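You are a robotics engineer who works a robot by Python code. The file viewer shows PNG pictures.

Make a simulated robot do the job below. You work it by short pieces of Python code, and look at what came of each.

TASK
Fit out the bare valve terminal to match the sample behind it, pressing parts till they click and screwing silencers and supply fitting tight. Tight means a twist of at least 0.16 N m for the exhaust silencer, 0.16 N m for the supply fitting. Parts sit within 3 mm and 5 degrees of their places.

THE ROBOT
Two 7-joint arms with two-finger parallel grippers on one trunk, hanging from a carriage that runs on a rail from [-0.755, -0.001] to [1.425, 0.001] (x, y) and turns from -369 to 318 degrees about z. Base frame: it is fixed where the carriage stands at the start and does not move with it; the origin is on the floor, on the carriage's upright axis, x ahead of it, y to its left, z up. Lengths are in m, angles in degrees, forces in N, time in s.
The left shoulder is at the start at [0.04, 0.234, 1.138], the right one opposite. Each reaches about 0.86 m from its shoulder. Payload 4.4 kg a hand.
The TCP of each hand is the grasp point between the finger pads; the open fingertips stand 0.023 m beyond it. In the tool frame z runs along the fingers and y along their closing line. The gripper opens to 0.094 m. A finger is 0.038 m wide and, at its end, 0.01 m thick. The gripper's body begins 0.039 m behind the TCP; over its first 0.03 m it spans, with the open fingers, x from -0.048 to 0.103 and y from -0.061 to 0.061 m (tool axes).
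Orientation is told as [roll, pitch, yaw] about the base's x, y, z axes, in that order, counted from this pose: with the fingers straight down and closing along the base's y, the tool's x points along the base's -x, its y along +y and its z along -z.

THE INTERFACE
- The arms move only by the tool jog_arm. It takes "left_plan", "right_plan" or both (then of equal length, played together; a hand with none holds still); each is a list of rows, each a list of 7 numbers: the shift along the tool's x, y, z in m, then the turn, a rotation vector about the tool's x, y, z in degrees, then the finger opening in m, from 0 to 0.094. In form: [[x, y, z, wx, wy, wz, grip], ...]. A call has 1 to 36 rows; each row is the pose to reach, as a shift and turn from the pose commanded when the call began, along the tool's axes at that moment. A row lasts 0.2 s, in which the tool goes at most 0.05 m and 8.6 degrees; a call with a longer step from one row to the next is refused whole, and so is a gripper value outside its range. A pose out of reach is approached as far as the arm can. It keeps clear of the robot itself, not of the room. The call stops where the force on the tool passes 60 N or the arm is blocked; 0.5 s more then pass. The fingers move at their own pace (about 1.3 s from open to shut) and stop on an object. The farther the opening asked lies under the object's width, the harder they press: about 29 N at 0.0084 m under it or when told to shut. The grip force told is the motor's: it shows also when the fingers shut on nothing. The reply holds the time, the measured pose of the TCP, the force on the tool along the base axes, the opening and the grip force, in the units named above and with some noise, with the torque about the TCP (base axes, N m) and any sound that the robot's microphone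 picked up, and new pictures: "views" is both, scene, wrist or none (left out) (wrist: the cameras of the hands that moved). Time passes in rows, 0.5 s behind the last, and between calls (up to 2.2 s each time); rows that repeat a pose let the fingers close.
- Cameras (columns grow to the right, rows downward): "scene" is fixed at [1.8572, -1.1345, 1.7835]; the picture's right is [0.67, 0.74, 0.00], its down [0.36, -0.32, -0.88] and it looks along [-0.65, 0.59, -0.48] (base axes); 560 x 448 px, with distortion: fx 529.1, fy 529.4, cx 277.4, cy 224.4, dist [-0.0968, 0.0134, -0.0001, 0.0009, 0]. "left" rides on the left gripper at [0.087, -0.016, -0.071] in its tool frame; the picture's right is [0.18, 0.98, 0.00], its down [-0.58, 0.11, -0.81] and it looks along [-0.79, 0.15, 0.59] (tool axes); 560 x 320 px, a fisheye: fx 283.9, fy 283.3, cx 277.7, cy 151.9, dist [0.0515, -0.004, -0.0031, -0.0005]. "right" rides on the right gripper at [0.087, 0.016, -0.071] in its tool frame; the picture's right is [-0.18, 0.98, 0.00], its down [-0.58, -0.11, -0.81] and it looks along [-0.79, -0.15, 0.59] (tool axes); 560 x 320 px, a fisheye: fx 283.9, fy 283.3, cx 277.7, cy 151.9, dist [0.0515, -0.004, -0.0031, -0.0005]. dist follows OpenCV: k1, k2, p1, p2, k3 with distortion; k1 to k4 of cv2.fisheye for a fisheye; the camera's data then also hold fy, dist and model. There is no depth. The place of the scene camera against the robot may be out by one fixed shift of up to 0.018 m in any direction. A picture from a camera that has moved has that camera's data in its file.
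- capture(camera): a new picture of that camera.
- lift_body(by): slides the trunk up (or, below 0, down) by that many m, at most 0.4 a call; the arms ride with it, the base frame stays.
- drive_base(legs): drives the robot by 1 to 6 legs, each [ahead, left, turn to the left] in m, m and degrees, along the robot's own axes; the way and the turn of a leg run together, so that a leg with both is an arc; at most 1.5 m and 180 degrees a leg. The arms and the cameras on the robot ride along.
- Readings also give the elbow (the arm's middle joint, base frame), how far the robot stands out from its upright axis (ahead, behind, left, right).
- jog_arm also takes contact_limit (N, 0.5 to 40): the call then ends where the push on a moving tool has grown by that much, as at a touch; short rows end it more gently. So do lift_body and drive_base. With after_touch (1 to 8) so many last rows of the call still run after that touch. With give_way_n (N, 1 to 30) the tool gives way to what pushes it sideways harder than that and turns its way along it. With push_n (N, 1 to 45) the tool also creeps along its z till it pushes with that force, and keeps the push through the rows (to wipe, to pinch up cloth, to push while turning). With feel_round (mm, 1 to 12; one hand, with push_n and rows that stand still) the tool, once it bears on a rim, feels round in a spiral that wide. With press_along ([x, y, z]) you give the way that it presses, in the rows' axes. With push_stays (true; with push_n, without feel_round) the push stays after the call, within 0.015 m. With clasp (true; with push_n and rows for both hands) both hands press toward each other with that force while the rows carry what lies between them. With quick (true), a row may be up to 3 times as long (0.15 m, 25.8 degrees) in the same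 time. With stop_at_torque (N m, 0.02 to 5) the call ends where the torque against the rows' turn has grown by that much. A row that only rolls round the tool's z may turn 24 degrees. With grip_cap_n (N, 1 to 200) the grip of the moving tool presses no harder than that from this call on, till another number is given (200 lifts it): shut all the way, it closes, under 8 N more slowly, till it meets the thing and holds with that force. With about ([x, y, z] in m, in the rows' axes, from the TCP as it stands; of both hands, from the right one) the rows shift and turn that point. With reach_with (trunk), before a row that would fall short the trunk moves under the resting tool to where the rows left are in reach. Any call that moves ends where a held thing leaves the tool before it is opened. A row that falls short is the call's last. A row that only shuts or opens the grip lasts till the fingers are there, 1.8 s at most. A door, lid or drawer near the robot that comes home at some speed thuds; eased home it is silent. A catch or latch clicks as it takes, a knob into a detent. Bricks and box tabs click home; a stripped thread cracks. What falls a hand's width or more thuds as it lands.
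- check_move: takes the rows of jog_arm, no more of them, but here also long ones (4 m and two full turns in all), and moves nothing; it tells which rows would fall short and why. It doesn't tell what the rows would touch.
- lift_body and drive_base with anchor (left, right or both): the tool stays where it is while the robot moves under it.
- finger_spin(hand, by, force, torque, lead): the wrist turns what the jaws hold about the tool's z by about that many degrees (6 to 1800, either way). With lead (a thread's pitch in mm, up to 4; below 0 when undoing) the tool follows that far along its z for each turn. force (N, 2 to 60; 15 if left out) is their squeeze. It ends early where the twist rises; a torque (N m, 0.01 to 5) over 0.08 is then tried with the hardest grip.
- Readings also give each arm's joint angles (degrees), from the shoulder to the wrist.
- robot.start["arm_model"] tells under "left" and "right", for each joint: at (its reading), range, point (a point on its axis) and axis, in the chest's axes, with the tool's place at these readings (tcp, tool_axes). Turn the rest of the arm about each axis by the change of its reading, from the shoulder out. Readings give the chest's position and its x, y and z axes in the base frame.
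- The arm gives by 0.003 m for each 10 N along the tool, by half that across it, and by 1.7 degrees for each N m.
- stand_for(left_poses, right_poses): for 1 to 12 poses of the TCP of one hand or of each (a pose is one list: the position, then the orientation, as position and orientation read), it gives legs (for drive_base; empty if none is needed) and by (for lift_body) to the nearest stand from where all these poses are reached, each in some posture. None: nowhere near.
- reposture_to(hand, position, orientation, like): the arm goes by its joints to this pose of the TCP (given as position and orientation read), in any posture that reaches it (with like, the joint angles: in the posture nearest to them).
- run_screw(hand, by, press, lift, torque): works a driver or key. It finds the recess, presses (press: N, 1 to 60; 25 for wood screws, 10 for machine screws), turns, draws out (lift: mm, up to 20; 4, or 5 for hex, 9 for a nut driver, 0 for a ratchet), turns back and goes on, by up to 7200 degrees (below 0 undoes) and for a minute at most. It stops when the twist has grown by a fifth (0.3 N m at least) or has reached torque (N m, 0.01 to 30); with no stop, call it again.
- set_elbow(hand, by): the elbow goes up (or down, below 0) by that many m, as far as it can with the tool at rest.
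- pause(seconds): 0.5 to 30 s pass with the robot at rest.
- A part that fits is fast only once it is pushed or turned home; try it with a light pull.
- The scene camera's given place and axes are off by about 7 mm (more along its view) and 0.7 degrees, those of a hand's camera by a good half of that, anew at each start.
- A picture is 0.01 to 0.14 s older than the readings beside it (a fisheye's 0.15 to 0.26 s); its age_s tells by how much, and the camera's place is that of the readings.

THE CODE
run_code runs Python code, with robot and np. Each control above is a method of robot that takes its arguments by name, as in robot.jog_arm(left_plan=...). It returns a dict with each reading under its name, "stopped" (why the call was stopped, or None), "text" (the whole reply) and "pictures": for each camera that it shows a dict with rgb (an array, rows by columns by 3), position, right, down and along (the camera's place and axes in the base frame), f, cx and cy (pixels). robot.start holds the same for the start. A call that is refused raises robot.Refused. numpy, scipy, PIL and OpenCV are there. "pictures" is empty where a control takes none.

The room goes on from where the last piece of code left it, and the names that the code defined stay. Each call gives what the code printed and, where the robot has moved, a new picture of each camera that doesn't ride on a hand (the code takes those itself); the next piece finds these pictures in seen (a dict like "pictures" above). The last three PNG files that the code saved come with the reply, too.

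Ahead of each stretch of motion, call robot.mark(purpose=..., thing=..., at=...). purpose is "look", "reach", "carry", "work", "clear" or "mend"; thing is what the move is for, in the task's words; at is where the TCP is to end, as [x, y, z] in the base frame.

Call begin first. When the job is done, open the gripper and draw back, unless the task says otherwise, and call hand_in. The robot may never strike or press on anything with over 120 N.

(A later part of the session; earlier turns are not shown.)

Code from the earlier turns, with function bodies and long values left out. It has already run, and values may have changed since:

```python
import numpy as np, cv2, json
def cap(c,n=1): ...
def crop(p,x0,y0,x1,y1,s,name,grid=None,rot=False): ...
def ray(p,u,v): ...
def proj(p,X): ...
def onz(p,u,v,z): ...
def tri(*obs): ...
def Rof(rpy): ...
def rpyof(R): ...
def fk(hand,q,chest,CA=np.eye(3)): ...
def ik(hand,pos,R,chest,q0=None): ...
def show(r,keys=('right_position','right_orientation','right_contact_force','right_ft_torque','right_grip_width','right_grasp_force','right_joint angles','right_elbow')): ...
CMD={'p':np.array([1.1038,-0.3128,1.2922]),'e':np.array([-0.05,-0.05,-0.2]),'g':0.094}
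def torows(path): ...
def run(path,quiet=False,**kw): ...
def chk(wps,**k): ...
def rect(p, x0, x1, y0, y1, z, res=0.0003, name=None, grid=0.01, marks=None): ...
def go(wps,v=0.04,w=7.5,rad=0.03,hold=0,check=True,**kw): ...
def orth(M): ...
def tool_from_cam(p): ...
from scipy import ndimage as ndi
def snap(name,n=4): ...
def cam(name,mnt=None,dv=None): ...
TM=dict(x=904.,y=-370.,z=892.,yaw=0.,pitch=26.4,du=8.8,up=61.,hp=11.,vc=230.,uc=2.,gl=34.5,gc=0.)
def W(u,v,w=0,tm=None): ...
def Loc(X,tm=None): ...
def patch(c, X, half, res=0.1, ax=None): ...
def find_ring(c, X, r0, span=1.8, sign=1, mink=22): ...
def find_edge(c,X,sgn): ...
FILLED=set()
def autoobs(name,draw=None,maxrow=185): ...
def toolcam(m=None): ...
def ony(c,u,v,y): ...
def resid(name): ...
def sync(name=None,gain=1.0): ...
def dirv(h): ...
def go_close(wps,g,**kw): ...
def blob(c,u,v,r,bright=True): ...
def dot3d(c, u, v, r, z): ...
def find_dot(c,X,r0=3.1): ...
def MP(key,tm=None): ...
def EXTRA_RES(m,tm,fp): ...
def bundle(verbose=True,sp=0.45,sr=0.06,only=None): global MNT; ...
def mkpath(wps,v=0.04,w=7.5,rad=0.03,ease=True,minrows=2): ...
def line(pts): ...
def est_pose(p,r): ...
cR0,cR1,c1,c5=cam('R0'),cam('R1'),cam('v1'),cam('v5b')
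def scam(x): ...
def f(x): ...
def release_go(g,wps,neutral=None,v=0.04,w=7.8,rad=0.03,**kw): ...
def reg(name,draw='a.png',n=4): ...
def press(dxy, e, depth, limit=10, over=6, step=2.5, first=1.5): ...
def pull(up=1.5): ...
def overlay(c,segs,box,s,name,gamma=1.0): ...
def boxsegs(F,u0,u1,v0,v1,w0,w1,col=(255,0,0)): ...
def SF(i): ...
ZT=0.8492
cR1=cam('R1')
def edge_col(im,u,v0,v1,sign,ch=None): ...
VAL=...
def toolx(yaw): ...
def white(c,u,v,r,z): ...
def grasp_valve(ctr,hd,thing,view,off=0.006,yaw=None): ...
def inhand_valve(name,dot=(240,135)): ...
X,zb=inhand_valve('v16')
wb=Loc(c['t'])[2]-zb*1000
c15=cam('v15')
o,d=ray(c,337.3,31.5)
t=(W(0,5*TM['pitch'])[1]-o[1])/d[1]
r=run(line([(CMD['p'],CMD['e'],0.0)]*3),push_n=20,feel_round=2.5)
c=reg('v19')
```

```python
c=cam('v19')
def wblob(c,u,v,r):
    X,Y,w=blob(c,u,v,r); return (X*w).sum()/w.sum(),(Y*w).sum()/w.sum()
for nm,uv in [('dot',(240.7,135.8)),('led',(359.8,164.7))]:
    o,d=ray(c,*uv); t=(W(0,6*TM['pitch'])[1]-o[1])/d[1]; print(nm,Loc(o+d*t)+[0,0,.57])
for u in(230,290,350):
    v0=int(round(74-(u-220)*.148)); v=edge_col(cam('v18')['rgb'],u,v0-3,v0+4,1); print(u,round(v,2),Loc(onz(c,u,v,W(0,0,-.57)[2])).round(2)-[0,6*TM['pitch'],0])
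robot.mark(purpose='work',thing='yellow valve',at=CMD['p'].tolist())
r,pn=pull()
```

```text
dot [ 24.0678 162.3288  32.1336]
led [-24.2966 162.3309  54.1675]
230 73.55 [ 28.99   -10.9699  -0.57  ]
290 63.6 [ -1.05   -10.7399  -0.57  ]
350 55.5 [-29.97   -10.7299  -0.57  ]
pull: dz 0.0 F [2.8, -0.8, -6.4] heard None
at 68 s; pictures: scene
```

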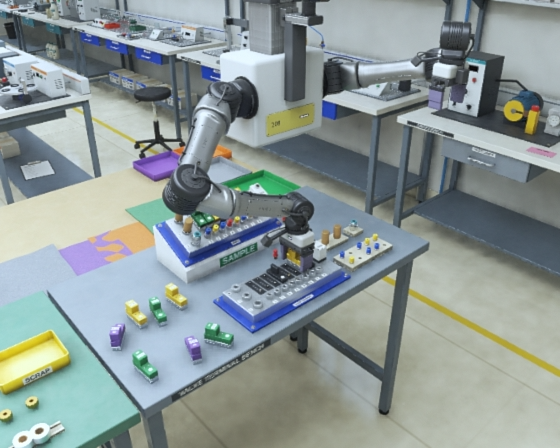

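```python
def measure_valve(name,ctr,hd,draw='b.png'):
    c=cam(name); im=c['rgb'].astype(float).min(2); out=[]
    for du,w,r in[(24.05,32.1,11),(-24.3,54.2,8)]:
        X=np.array([ctr[0],ctr[1],ZT+w/1000])+du/1000*dirv(hd); uv=proj(c,X)
        sm=ndi.gaussian_filter(im,2); Y,Xx=np.mgrid[:320,:560]; sc=sm-0.9*((Xx-uv[0])**2+(Y-uv[1])**2)**.5*2; sc[(Xx-uv[0])**2+(Y-uv[1])**2>12**2]=-1e9
        v,u=np.unravel_index(sc.argmax(),sc.shape); P,rd=dot3d(c,u,v,r+3,X[2]); out.append(P); print(' mark',(u,v),P,round(rd,2))
    d=out[0]-out[1]; h=np.degrees(np.arctan2(d[1],d[0])); C=(out[0]+out[1])/2+0.0001*dirv(h); C[2]=ZT
    F=lambda u,v,w: C+(u*dirv(h)+v*dirv(h+90))/1000+[0,0,w/1000]
    overlay(c,boxsegs(F,-36,36,-11.3,11.3,0,31),(150,0,430,170),5,draw); print('valve',C,round(h,2),'len',round(np.linalg.norm(d[:2])*1000,1)); return C,h
def to_valve(key,thing,pn,via,yaw=None,g=0.082,**kw):
    ctr,hd=VAL[key]; yaw=hd+90 if yaw is None else yaw
    pre=ctr+0.026*toolx(yaw); pre[2]=0.945
    robot.mark(purpose='reach',thing=thing,at=pre.tolist())
    e0=CMD['e'][2]; mid=pre+[0,0,0.04]+0.25*(pn-pre)*[1,1,0]
    return release_go(g,[(pn+[0,0,0.07],None,None),(mid,[0,0,e0+0.8*(yaw-e0)],0.09),(pre,[0,0,yaw],None)],neutral=pn,rad=0.03,v=0.045,**kw)
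to_valve('G1','green valve',pn,None)
c=snap('v20',4); crop(c,0,0,560,200,3,'a.png',20); C,h=measure_valve('v20',*VAL['G1'])
```

```text
stopped: None t 72.2
position=[0.7959, -0.6575, 0.9455]; orientation=[0.2, -0.1, 78.1]; contact_force=[-1.0, -0.5, -0.1]; ft_torque=[0.02, 0.0, -0.01]; grip_width=0.0898; grasp_force=0.1; joint angles=[63.7, 99.1, -105.8, 95.6, 90.4, -48.2, -82.5]; elbow=[0.5575, -0.6113, 1.3219]
EXTRA {"right joints allow a turn about the tool's z of": [250.0, -90.0]}
  meas-cmd mm [-3.1  1.7  0.5]
 mark (np.int64(254), np.int64(86)) [ 0.8258 -0.6357  0.8813] 5.27
 mark (np.int64(337), np.int64(98)) [ 0.7782 -0.6276  0.9034] 3.41
valve [ 0.8021 -0.6316  0.8492] -9.65 len 48.3
at 72 s; pictures: scene, a.png, b.png
```

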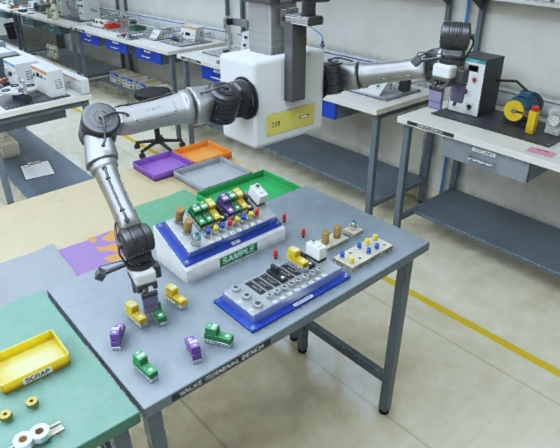

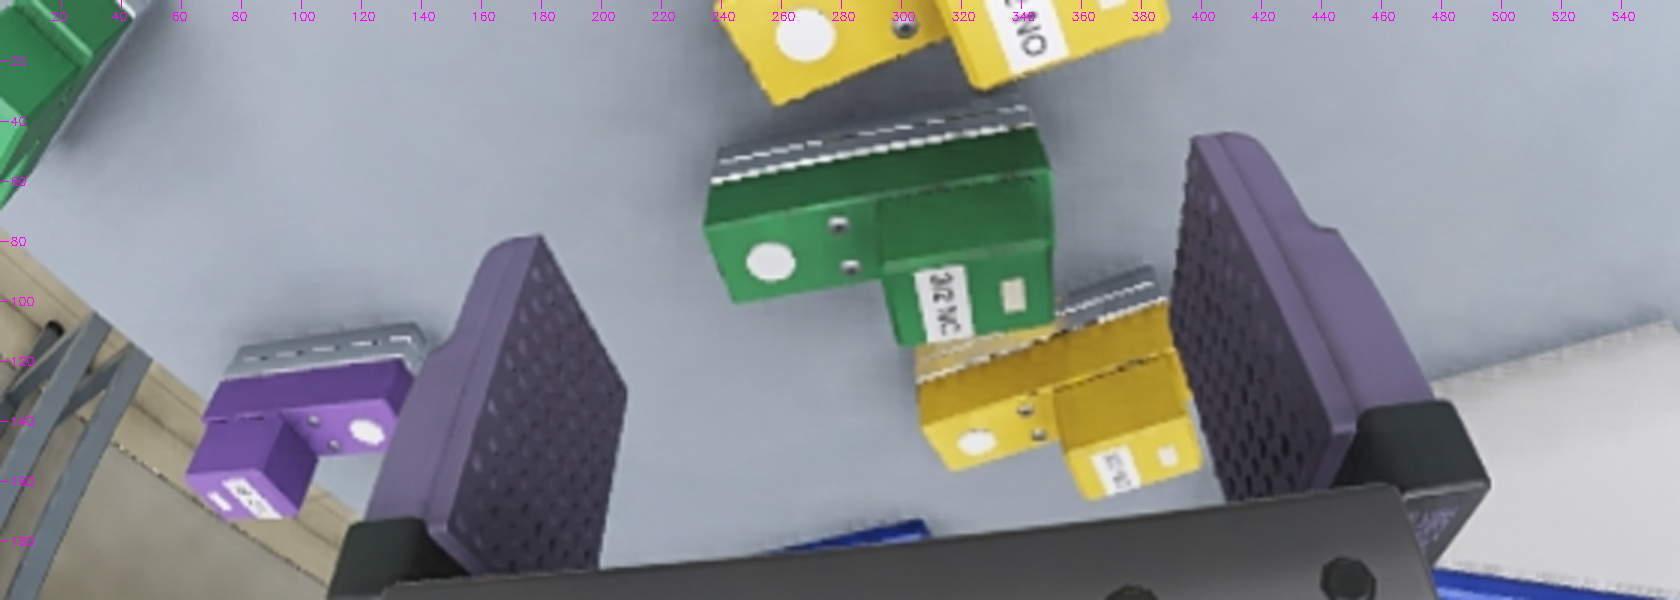

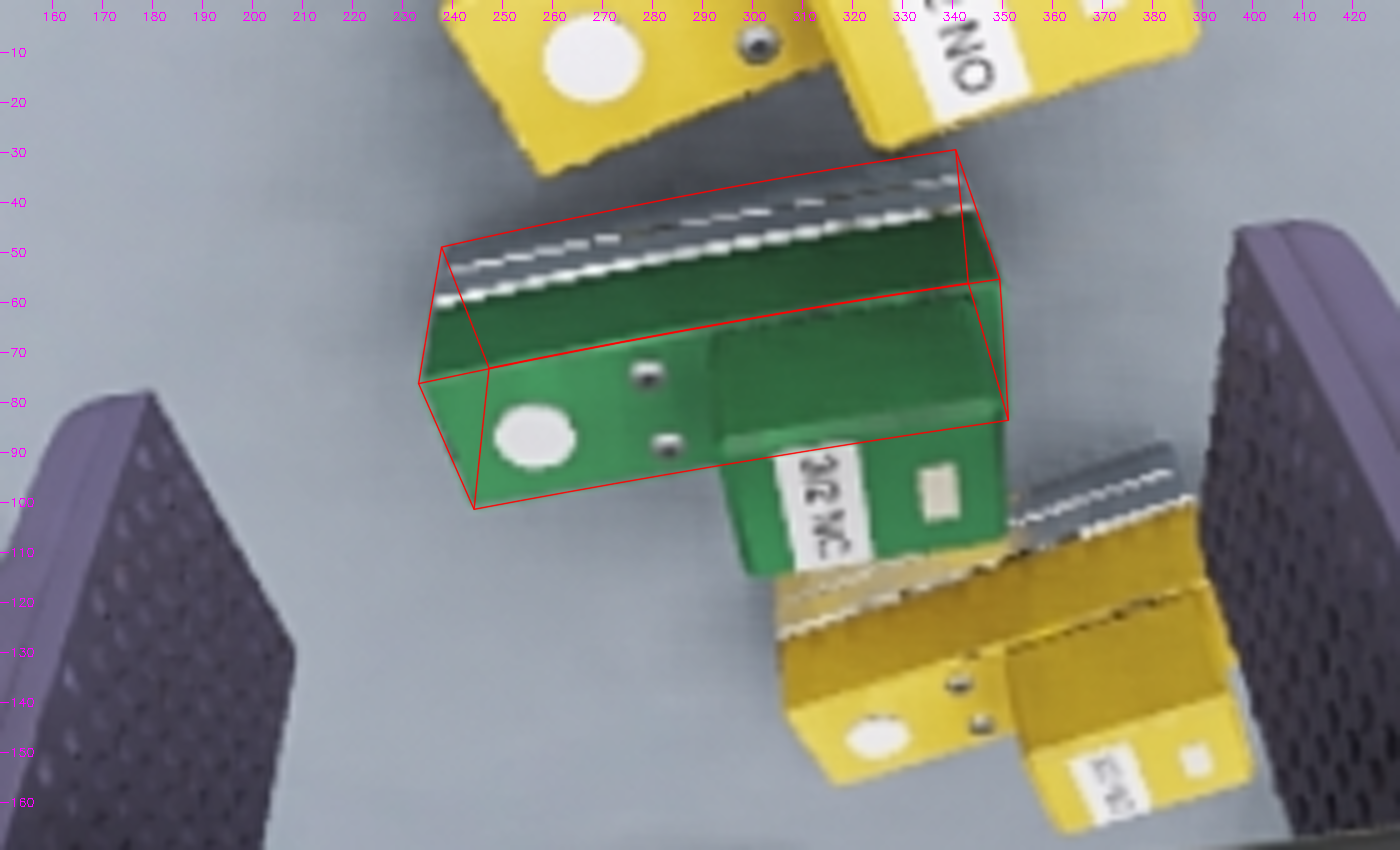

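```python
def inhand_valve(name):
    c=cam(name); tc=toolcam(); tc['rgb']=c['rgb']; zb=c['t'][2]-ZT
    im=ndi.gaussian_filter(c['rgb'].astype(float).min(2),3); sub=im[122:152,228:255]; v,u=np.unravel_index(sub.argmax(),sub.shape)
    X,rd=dot3d(tc,228+u,122+v,17,zb-0.0321); print('zb',round(zb*1000,2),'dot',(X*1000).round(2),round(rd,2)); return X,zb
grasp_valve(C,h,'green valve','v20',off=0.0075)
c=snap('v21',4); print(c['t'],rpyof(c['R'])); overlay(c,[],(170,0,400,170),6,'a.png',.8)
X,zb=inhand_valve('v21'); print(inhand_valve('v16'))
```

```text
stopped: None t 74.5
position=[0.8004, -0.6383, 0.8859]; orientation=[0.3, -0.1, 80.1]; contact_force=[-0.2, 1.0, -1.1]; ft_torque=[-0.04, 0.01, -0.01]; grip_width=0.0715; grasp_force=29.2; joint angles=[59.0, 92.1, -110.0, 92.3, 89.1, -39.1, -79.9]; elbow=[0.5946, -0.6088, 1.3]
EXTRA {"right joints allow a turn about the tool's z of": [250.0, -90.0]}
  meas-cmd mm [-0.4  0.7 -0.3]
[ 0.8004 -0.6386  0.8861] [ 0.2077 -0.094  80.0994]
zb 36.91 dot [ -7.19 -23.7    4.81] 5.37
zb 37.06 dot [ -5.88 -23.85   4.96] 5.36
(array([-0.0059, -0.0239,  0.005 ]), np.float64(0.03705950744042319))
at 75 s; pictures: scene, a.png
```

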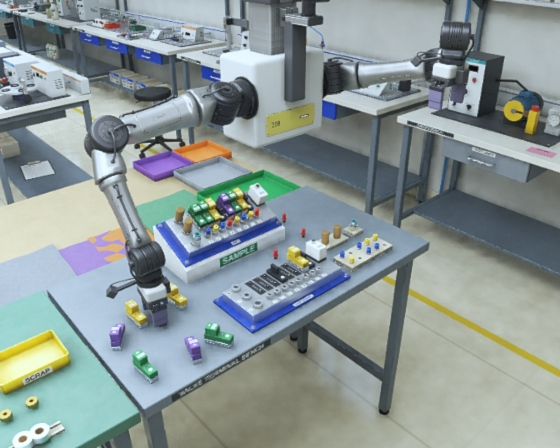

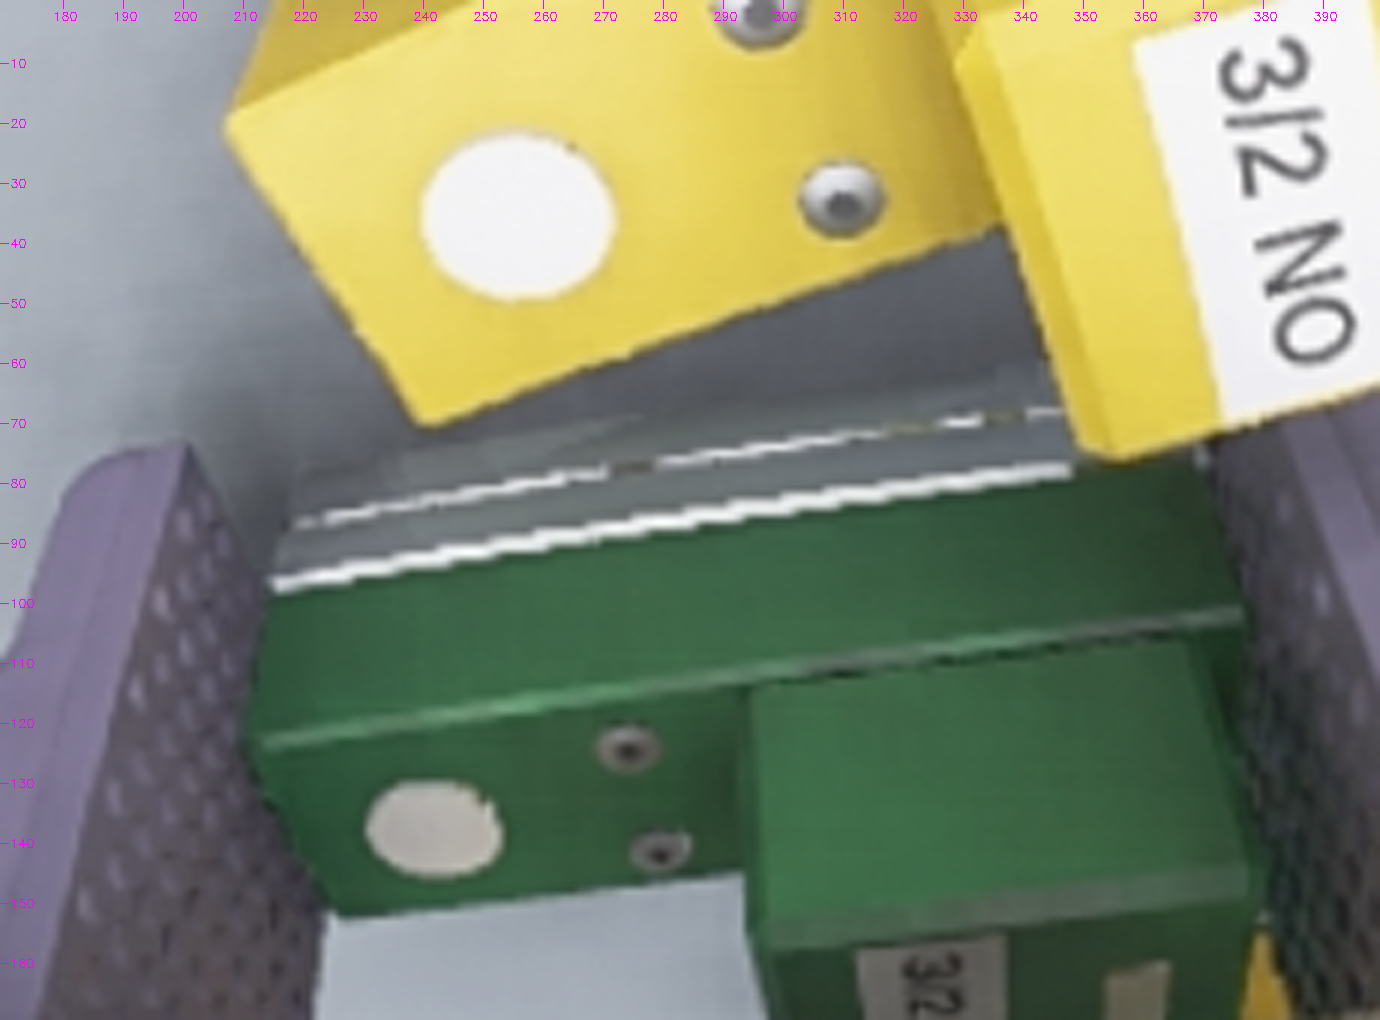

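```python
def carry_valve(i,X,zb,thing,view,name,via=None,zc=0.98):
    sync(view,0.6)
    tgt=W(0.3,(i-1)*TM['pitch']+X[0]*1000+0.55,0); tgt[2]=W(0,0,9.5)[2]+zb
    robot.mark(purpose='carry',thing=thing,at=tgt.tolist())
    up=CMD['p'].copy(); up[2]=zc; top=tgt+[0,-0.004,0]; top[2]=zc
    go([(up,None,None)]+(via or [])+[(top,[0,0,90+TM['yaw']],None),(tgt,None,None)],v=0.042,rad=0.025,w=8.0)
    FILLED.add(i); c=reg(name); return align_valve(name,i,zb)
def align_valve(name,i,zb):
    c=cam(name); B=c['t']+c['R']@[0,0,zb]; wb=Loc(B)[2]; P=[]
    for u in(236,260,290,320,345):
        # predicted bottom silhouette
        cand=np.array([proj(c,SF(i)(uu,-10.8,wb)) for uu in np.linspace(-36,36,73)]); v0=int(round(np.interp(u,cand[::-1,0],cand[::-1,1])))
        v=edge_col(c['rgb'],u,v0-4,v0+5,1); P.append(Loc(onz(c,u,v,W(0,0,wb)[2]))-[0,(i-1)*TM['pitch'],0])
    P=np.array(P); k=np.polyfit(P[:,0],P[:,1],1); print('edge',P[:,1].round(2),'fit',k.round(4),'wb',round(wb,2))
    tilt=(B-c['t'])*1000; du=0.3-Loc(c['t'])[0]; dv=-10.8-k[1]+tilt[1]; dyaw=-np.degrees(k[0])
    overlay(c,boxsegs(SF(i),-36,36,-10.8,10.8,wb,wb)+boxsegs(SF(i),-36,36,-11.4,11.4,-.56,-.56,(0,255,0))+boxsegs(SF(i),-36,36,-11.3,11.3,wb+31,wb+31,(0,0,255)),(190,20,400,170),6,'b.png',.8)
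    print('du,dv,dyaw',round(du,2),round(dv,2),round(dyaw,2),'yaw now',rpyof(c['R'])[2].round(2)); return du,dv,rpyof(c['R'])[2]+dyaw,wb
AL=carry_valve(6,X,zb,'green valve','v21','v22')
```

```text
stopped: None t 77.9
position=[0.9077, -0.2502, 0.937]; orientation=[0.1, 0.2, 89.7]; contact_force=[-0.1, -0.5, -0.1]; ft_torque=[-0.02, 0.02, 0.01]; grip_width=0.0715; grasp_force=28.2; joint angles=[64.6, 57.0, -101.4, 123.7, 59.0, -72.0, -16.7]; elbow=[0.7933, -0.5317, 1.2161]
EXTRA {"right joints allow a turn about the tool's z of": [200.0, -170.0]}
  meas-cmd mm [-0.7 -0.6  0.2]
v22 7 radii [np.float64(5.16), np.float64(5.02)]
v22 7 radii [np.float64(5.22), np.float64(5.07)]
mount [-0.01 -5.76 -3.89 -0.2  -0.21  0.14] sd [0.26 0.23 0.67 0.04 0.05 0.09]
x=908.02(0.25) y=-378.14(0.26) z=890.27(0.65) yaw=-0.00(0.09) pitch=27.04(0.04) du=9.01(0.02) up=61.99(0.13) hp=11.59(0.09) vc=236.97(0.40) uc=1.95(0.10) gl=36.08(0.07) gc=0.01(0.05) gz=-0.57(0.09)
v22 7 rms 0.1 max 0.25 ('p', 5) [ 1.14  0.26  1.14 -0.01 -0.05  0.03]
tcp loc [  0.69 128.79  47.07] [ 0.02  0.23 89.79]
edge [-10.54 -10.49 -10.36 -10.32 -10.23] fit [ -0.0058 -10.3877] wb 10.16
du,dv,dyaw -0.39 -0.56 0.33 yaw now 89.79
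at 78 s; pictures: scene, a.png, b.png
```

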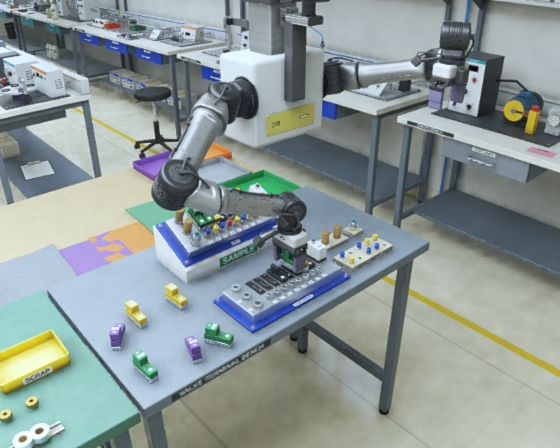

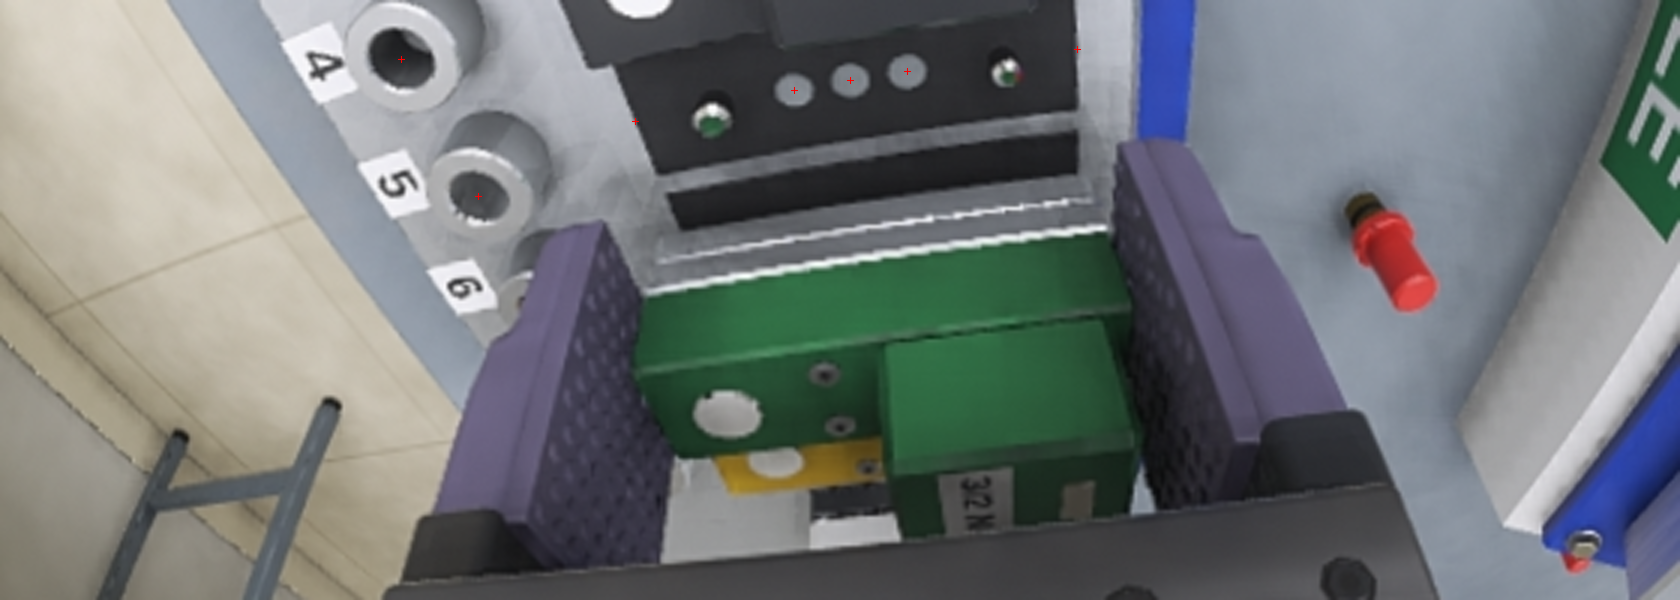

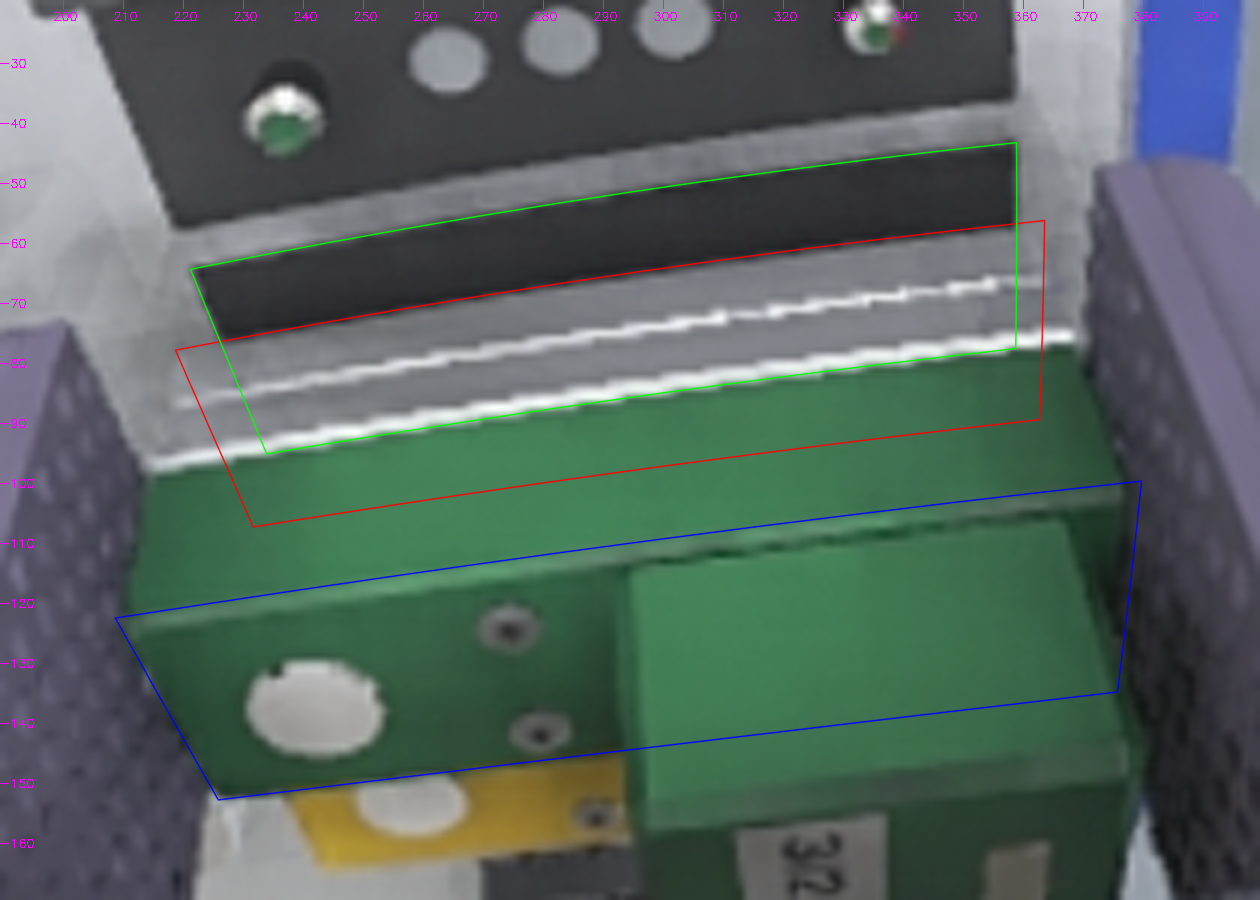

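```python
def seat(view,AL,thing,after,limit=14,force=20,rad=2.5):
    du,dv,yaw,wb=AL; sync(view); CMD['p'][2]-=0.0004
    robot.mark(purpose='work',thing=thing,at=(CMD['p']+np.array([du,dv,-wb-.57])/1000).tolist())
    r=press((du,dv),[0,0,yaw],wb+.2,limit=limit,over=9); heard=r.get('heard')
    if not heard:
        r=run(line([(CMD['p'],CMD['e'],0.0)]*3),push_n=force,feel_round=rad,quiet=True); heard=r.get('heard')
        print('feel:',r['stopped'],'| went',r.get('the right tool went since the first touch'),'| heard',heard,'| loc',Loc(r['right_position']).round(1))
    c=reg(after)
    if heard: return pull()
    return r,None
r,pn=seat('v22',AL,'green valve','v23')
```

```text
press: stopped in row 6 (right hand): | heard None | loc [ -0.2 128.3  40.8] [0.0, 0.0, 90.1] F [0.5, 0.4, 1.8] T [-0.02, 0.05, -0.03] gw 0.0715
feel: stopped in row 3 (right hand): it sank and bears again, or is held from two sides; the commanded pose is now the measured one | went [-0.0005, -0.0007, -0.0041] | heard snap | loc [ -0.6 128.   36.8]
v23 3 radii [np.float64(5.21), np.float64(5.14)]
v23 4 radii [np.float64(5.21), np.float64(5.14)]
mount [-0.02 -5.81 -3.86 -0.2  -0.21  0.13] sd [0.26 0.22 0.67 0.04 0.05 0.09]
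x=908.00(0.25) y=-378.10(0.26) z=890.29(0.65) yaw=0.01(0.09) pitch=27.03(0.04) du=9.00(0.02) up=61.98(0.13) hp=11.57(0.08) vc=236.89(0.40) uc=1.95(0.10) gl=36.07(0.07) gc=0.01(0.05) gz=-0.57(0.09)
v23 4 rms 0.07 max 0.11 ('p', 5) [ 0.65 -0.14 -0.04 -0.01 -0.02  0.03]
tcp loc [  0.22 127.67  37.03] [ 0.07 -0.2  90.19]
pull: dz 0.0 F [3.4, -2.3, -3.9] heard None
at 83 s; pictures: scene, a.png
```

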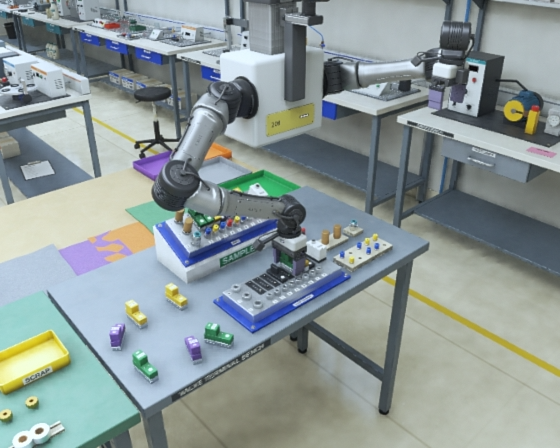

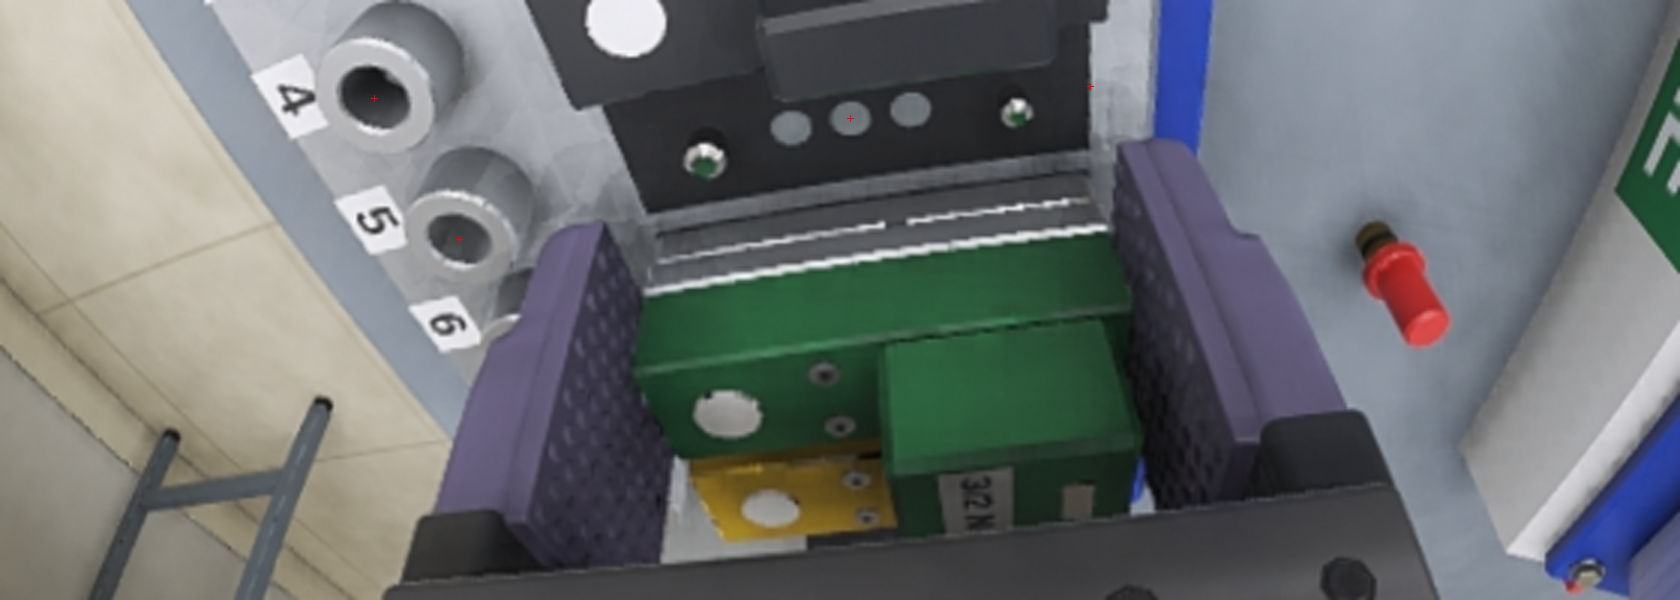

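```python
VAL['P2']=(np.array([0.9825,-0.635,0.89]),163.0)
ctr,hd=VAL['P2']; yaw=hd+90-360
pre=ctr+0.026*toolx(yaw); pre[2]=0.945
robot.mark(purpose='reach',thing='purple valve',at=pre.tolist())
release_go(0.082,[(pn+[0,0,0.075],None,None),(pre+[-0.01,0.04,0.05],[0,0,-80],0.09),(pre,[0,0,yaw],None)],neutral=pn,rad=0.025,v=0.045,w=8.3)
c=snap('v24',4); crop(c,0,0,560,200,3,'a.png',20); C,h=measure_valve('v24',*VAL['P2'])
```

```text
stopped: None t 90.6
position=[0.9903, -0.6089, 0.9425]; orientation=[-0.5, 0.3, -107.1]; contact_force=[0.1, 0.1, -0.1]; ft_torque=[0.0, 0.0, 0.03]; grip_width=0.09; grasp_force=0.0; joint angles=[62.8, 74.5, -91.0, 76.1, 89.8, -62.2, 108.5]; elbow=[0.7021, -0.5873, 1.2603]
EXTRA {"right joints allow a turn about the tool's z of": [60.0, -280.0]}
  meas-cmd mm [ 0.2  1.2 -2.5]
 mark (np.int64(258), np.int64(88)) [ 0.9591 -0.6301  0.8813] 5.1
 mark (np.int64(339), np.int64(103)) [ 1.005  -0.6438  0.9034] 3.34
valve [ 0.9819 -0.6369  0.8492] 163.33 len 47.9
at 91 s; pictures: scene, a.png, b.png
```

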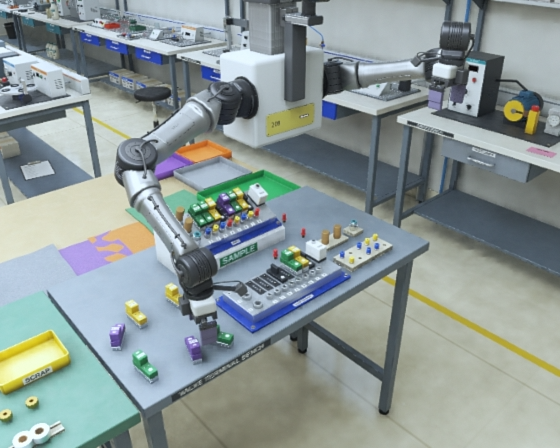

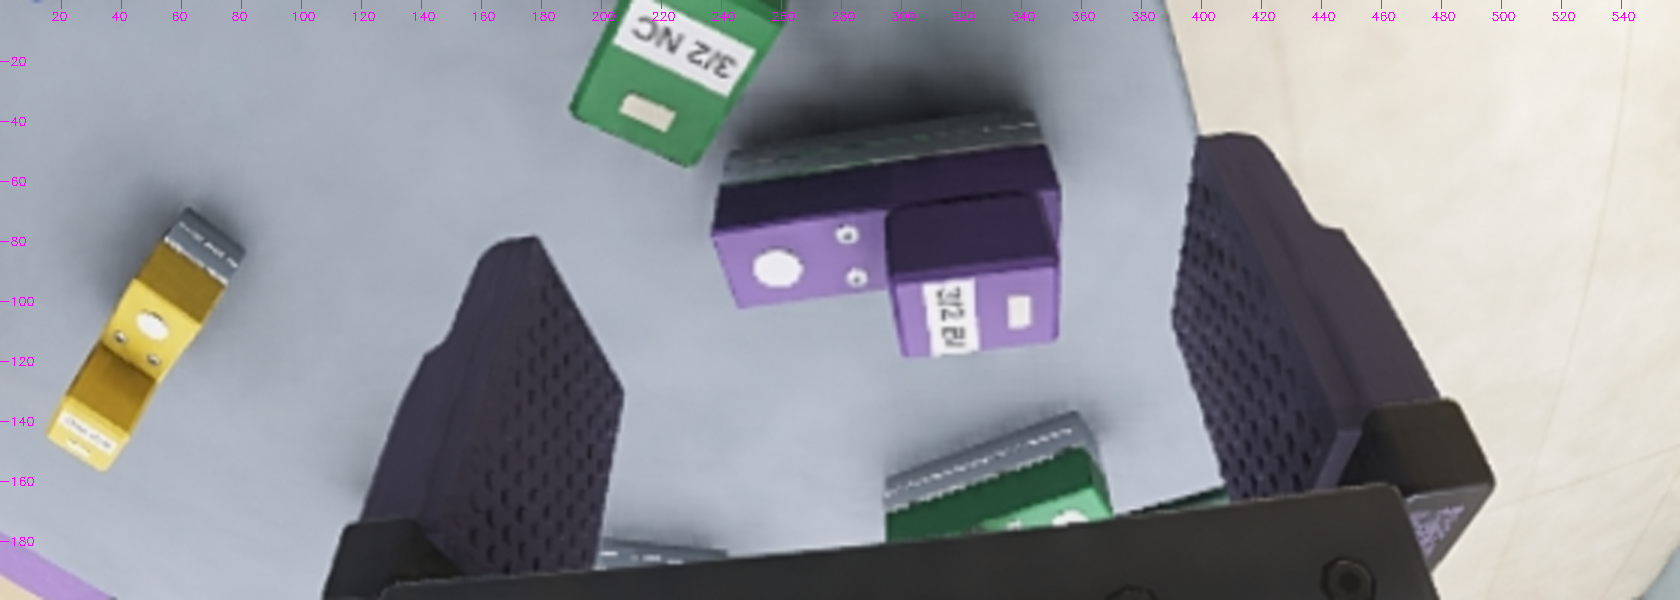

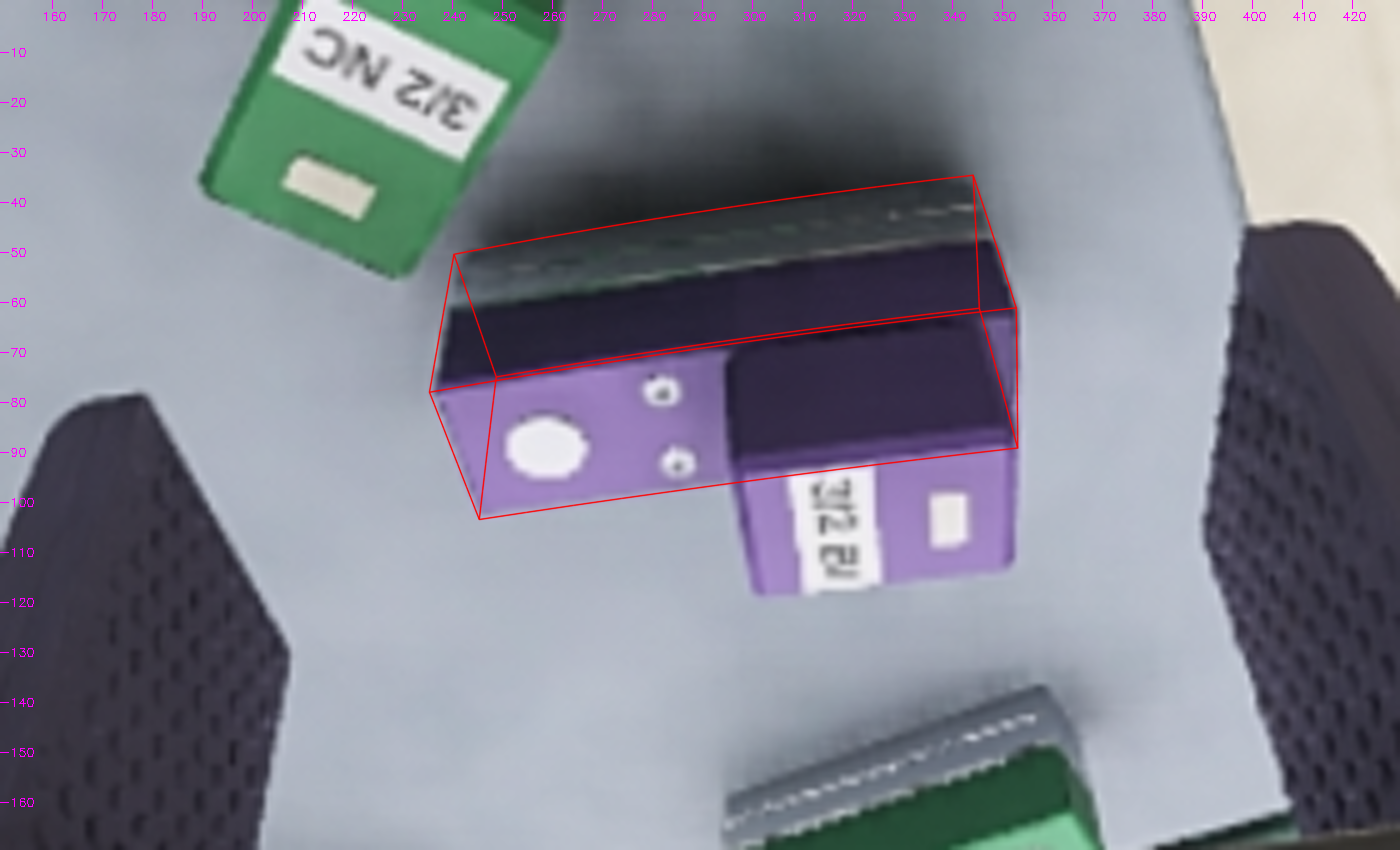

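```python
grasp_valve(C+0.0007*dirv(h+90),h,'purple valve','v24',off=0.0075,yaw=h+90-360)
c=snap('v25',4); print(c['t'],rpyof(c['R'])); overlay(c,[],(170,0,400,170),5,'c.png',.8)
X,zb=inhand_valve('v25')
```

```text
stopped: None t 93.0
position=[0.9846, -0.6311, 0.8867]; orientation=[0.2, 0.1, -106.6]; contact_force=[0.0, -0.6, -0.1]; ft_torque=[-0.05, -0.01, 0.03]; grip_width=0.0716; grasp_force=28.4; joint angles=[56.3, 70.2, -91.1, 66.4, 93.0, -55.1, 101.8]; elbow=[0.7191, -0.5762, 1.2325]
EXTRA {"right joints allow a turn about the tool's z of": [70.0, -270.0]}
  meas-cmd mm [ 0.7 -0.7  0.5]
[ 0.9841 -0.6307  0.8866] [   0.2253    0.0998 -106.5508]
zb 37.42 dot [-13.06 -24.63   5.32] 7.35
at 93 s; pictures: scene, c.png
```

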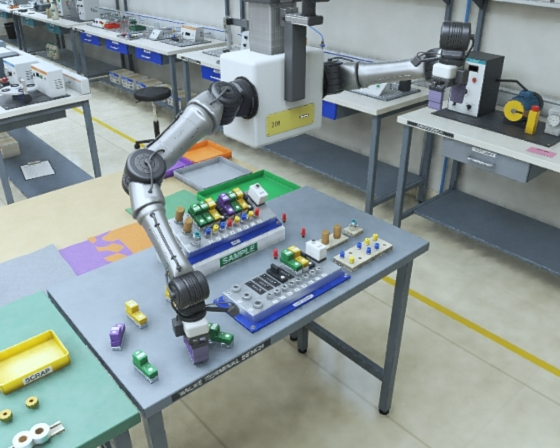

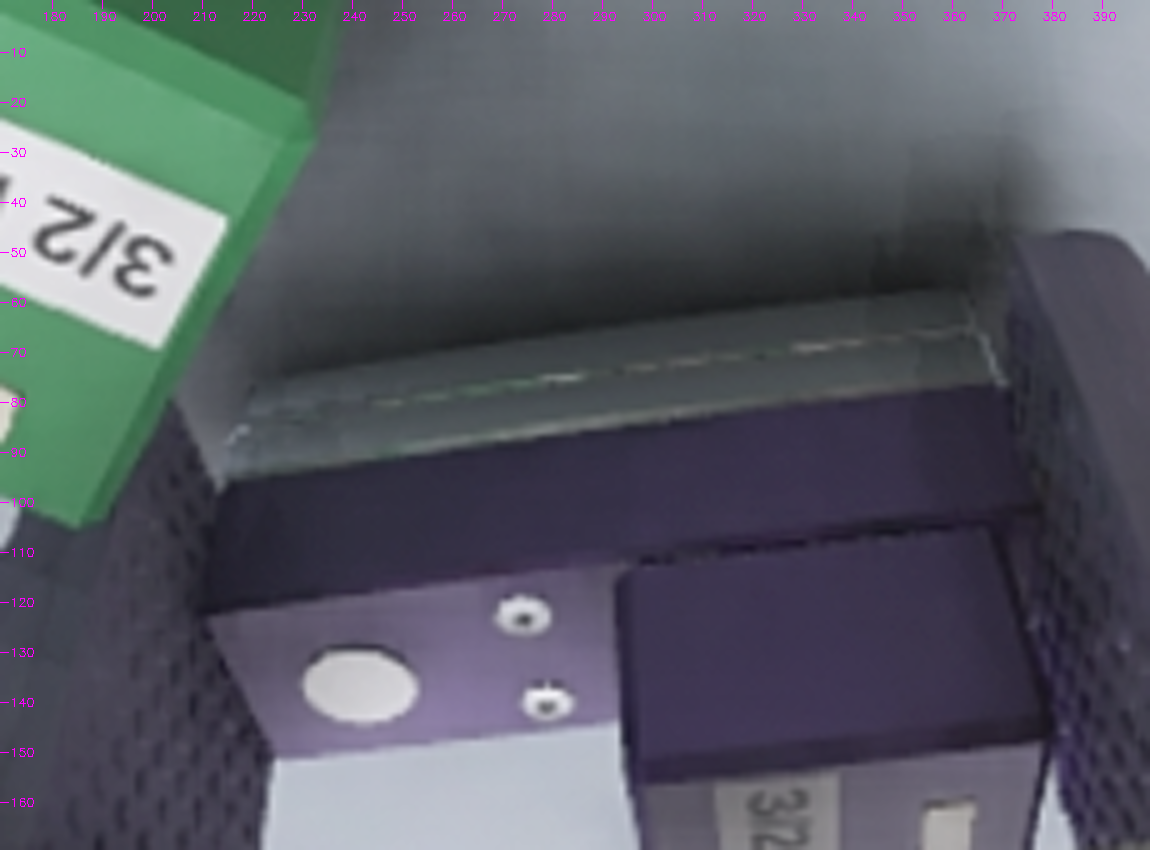

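```python
tc=toolcam(); X=onz(tc,241.4,136.8,zb-0.0321); print(X*1000, onz(tc,241.7,137.6,0.00481)*1000)
def carry_valve(i,X,zb,thing,view,name,zc=0.98,bias=0.1):
    sync(view,0.6)
    tgt=W(0.1,(i-1)*TM['pitch']+X[0]*1000+bias,0); tgt[2]=W(0,0,8.5)[2]+zb
    robot.mark(purpose='carry',thing=thing,at=tgt.tolist())
    up=CMD['p'].copy(); up[2]=zc; top=tgt+[0,-0.004,0]; top[2]=zc
    go([(up,None,None),(top,[0,0,90+TM['yaw']],None),(tgt,None,None)],v=0.042,rad=0.025,w=8.3)
    FILLED.add(i); c=reg(name); return align_valve(name,i,zb)
AL=carry_valve(5,X,zb,'purple valve','v25','v26',zc=0.99)
```

```text
[ -6.8053 -23.9553   5.3208] [ -6.7825 -23.7684   4.81  ]
stopped: None t 99.5
position=[0.9071, -0.2762, 0.9348]; orientation=[0.0, 0.3, 90.2]; contact_force=[-0.6, 0.8, -0.2]; ft_torque=[0.0, -0.04, -0.02]; grip_width=0.0716; grasp_force=28.7; joint angles=[63.5, 60.6, -100.6, 122.8, 59.2, -70.4, -21.4]; elbow=[0.775, -0.544, 1.225]
EXTRA {"right joints allow a turn about the tool's z of": [200.0, -160.0]}
  meas-cmd mm [-1.   0.5 -1.4]
v26 1 radii [np.float64(5.18)]
v26 1 radii [np.float64(5.16)]
mount [ 0.01 -5.82 -3.88 -0.2  -0.21  0.12] sd [0.26 0.22 0.66 0.04 0.05 0.09]
x=908.04(0.25) y=-378.07(0.26) z=890.34(0.65) yaw=0.02(0.09) pitch=27.03(0.04) du=9.00(0.02) up=61.97(0.13) hp=11.58(0.08) vc=236.88(0.39) uc=1.95(0.10) gl=36.07(0.07) gc=0.01(0.05) gz=-0.57(0.09)
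v26 1 rms 0.1 max 0.14 ('p', 4) [-0.2  -0.4  -0.38 -0.    0.01 -0.01]
tcp loc [ -0.43 101.01  44.92] [ 0.04  0.3  90.22]
edge [-11.76 -11.63 -12.08 -12.49  -8.87] fit [ -0.0343 -11.4077] wb 7.5
du,dv,dyaw 0.73 0.41 1.97 yaw now 90.22
at 99 s; pictures: scene, a.png, b.png
```

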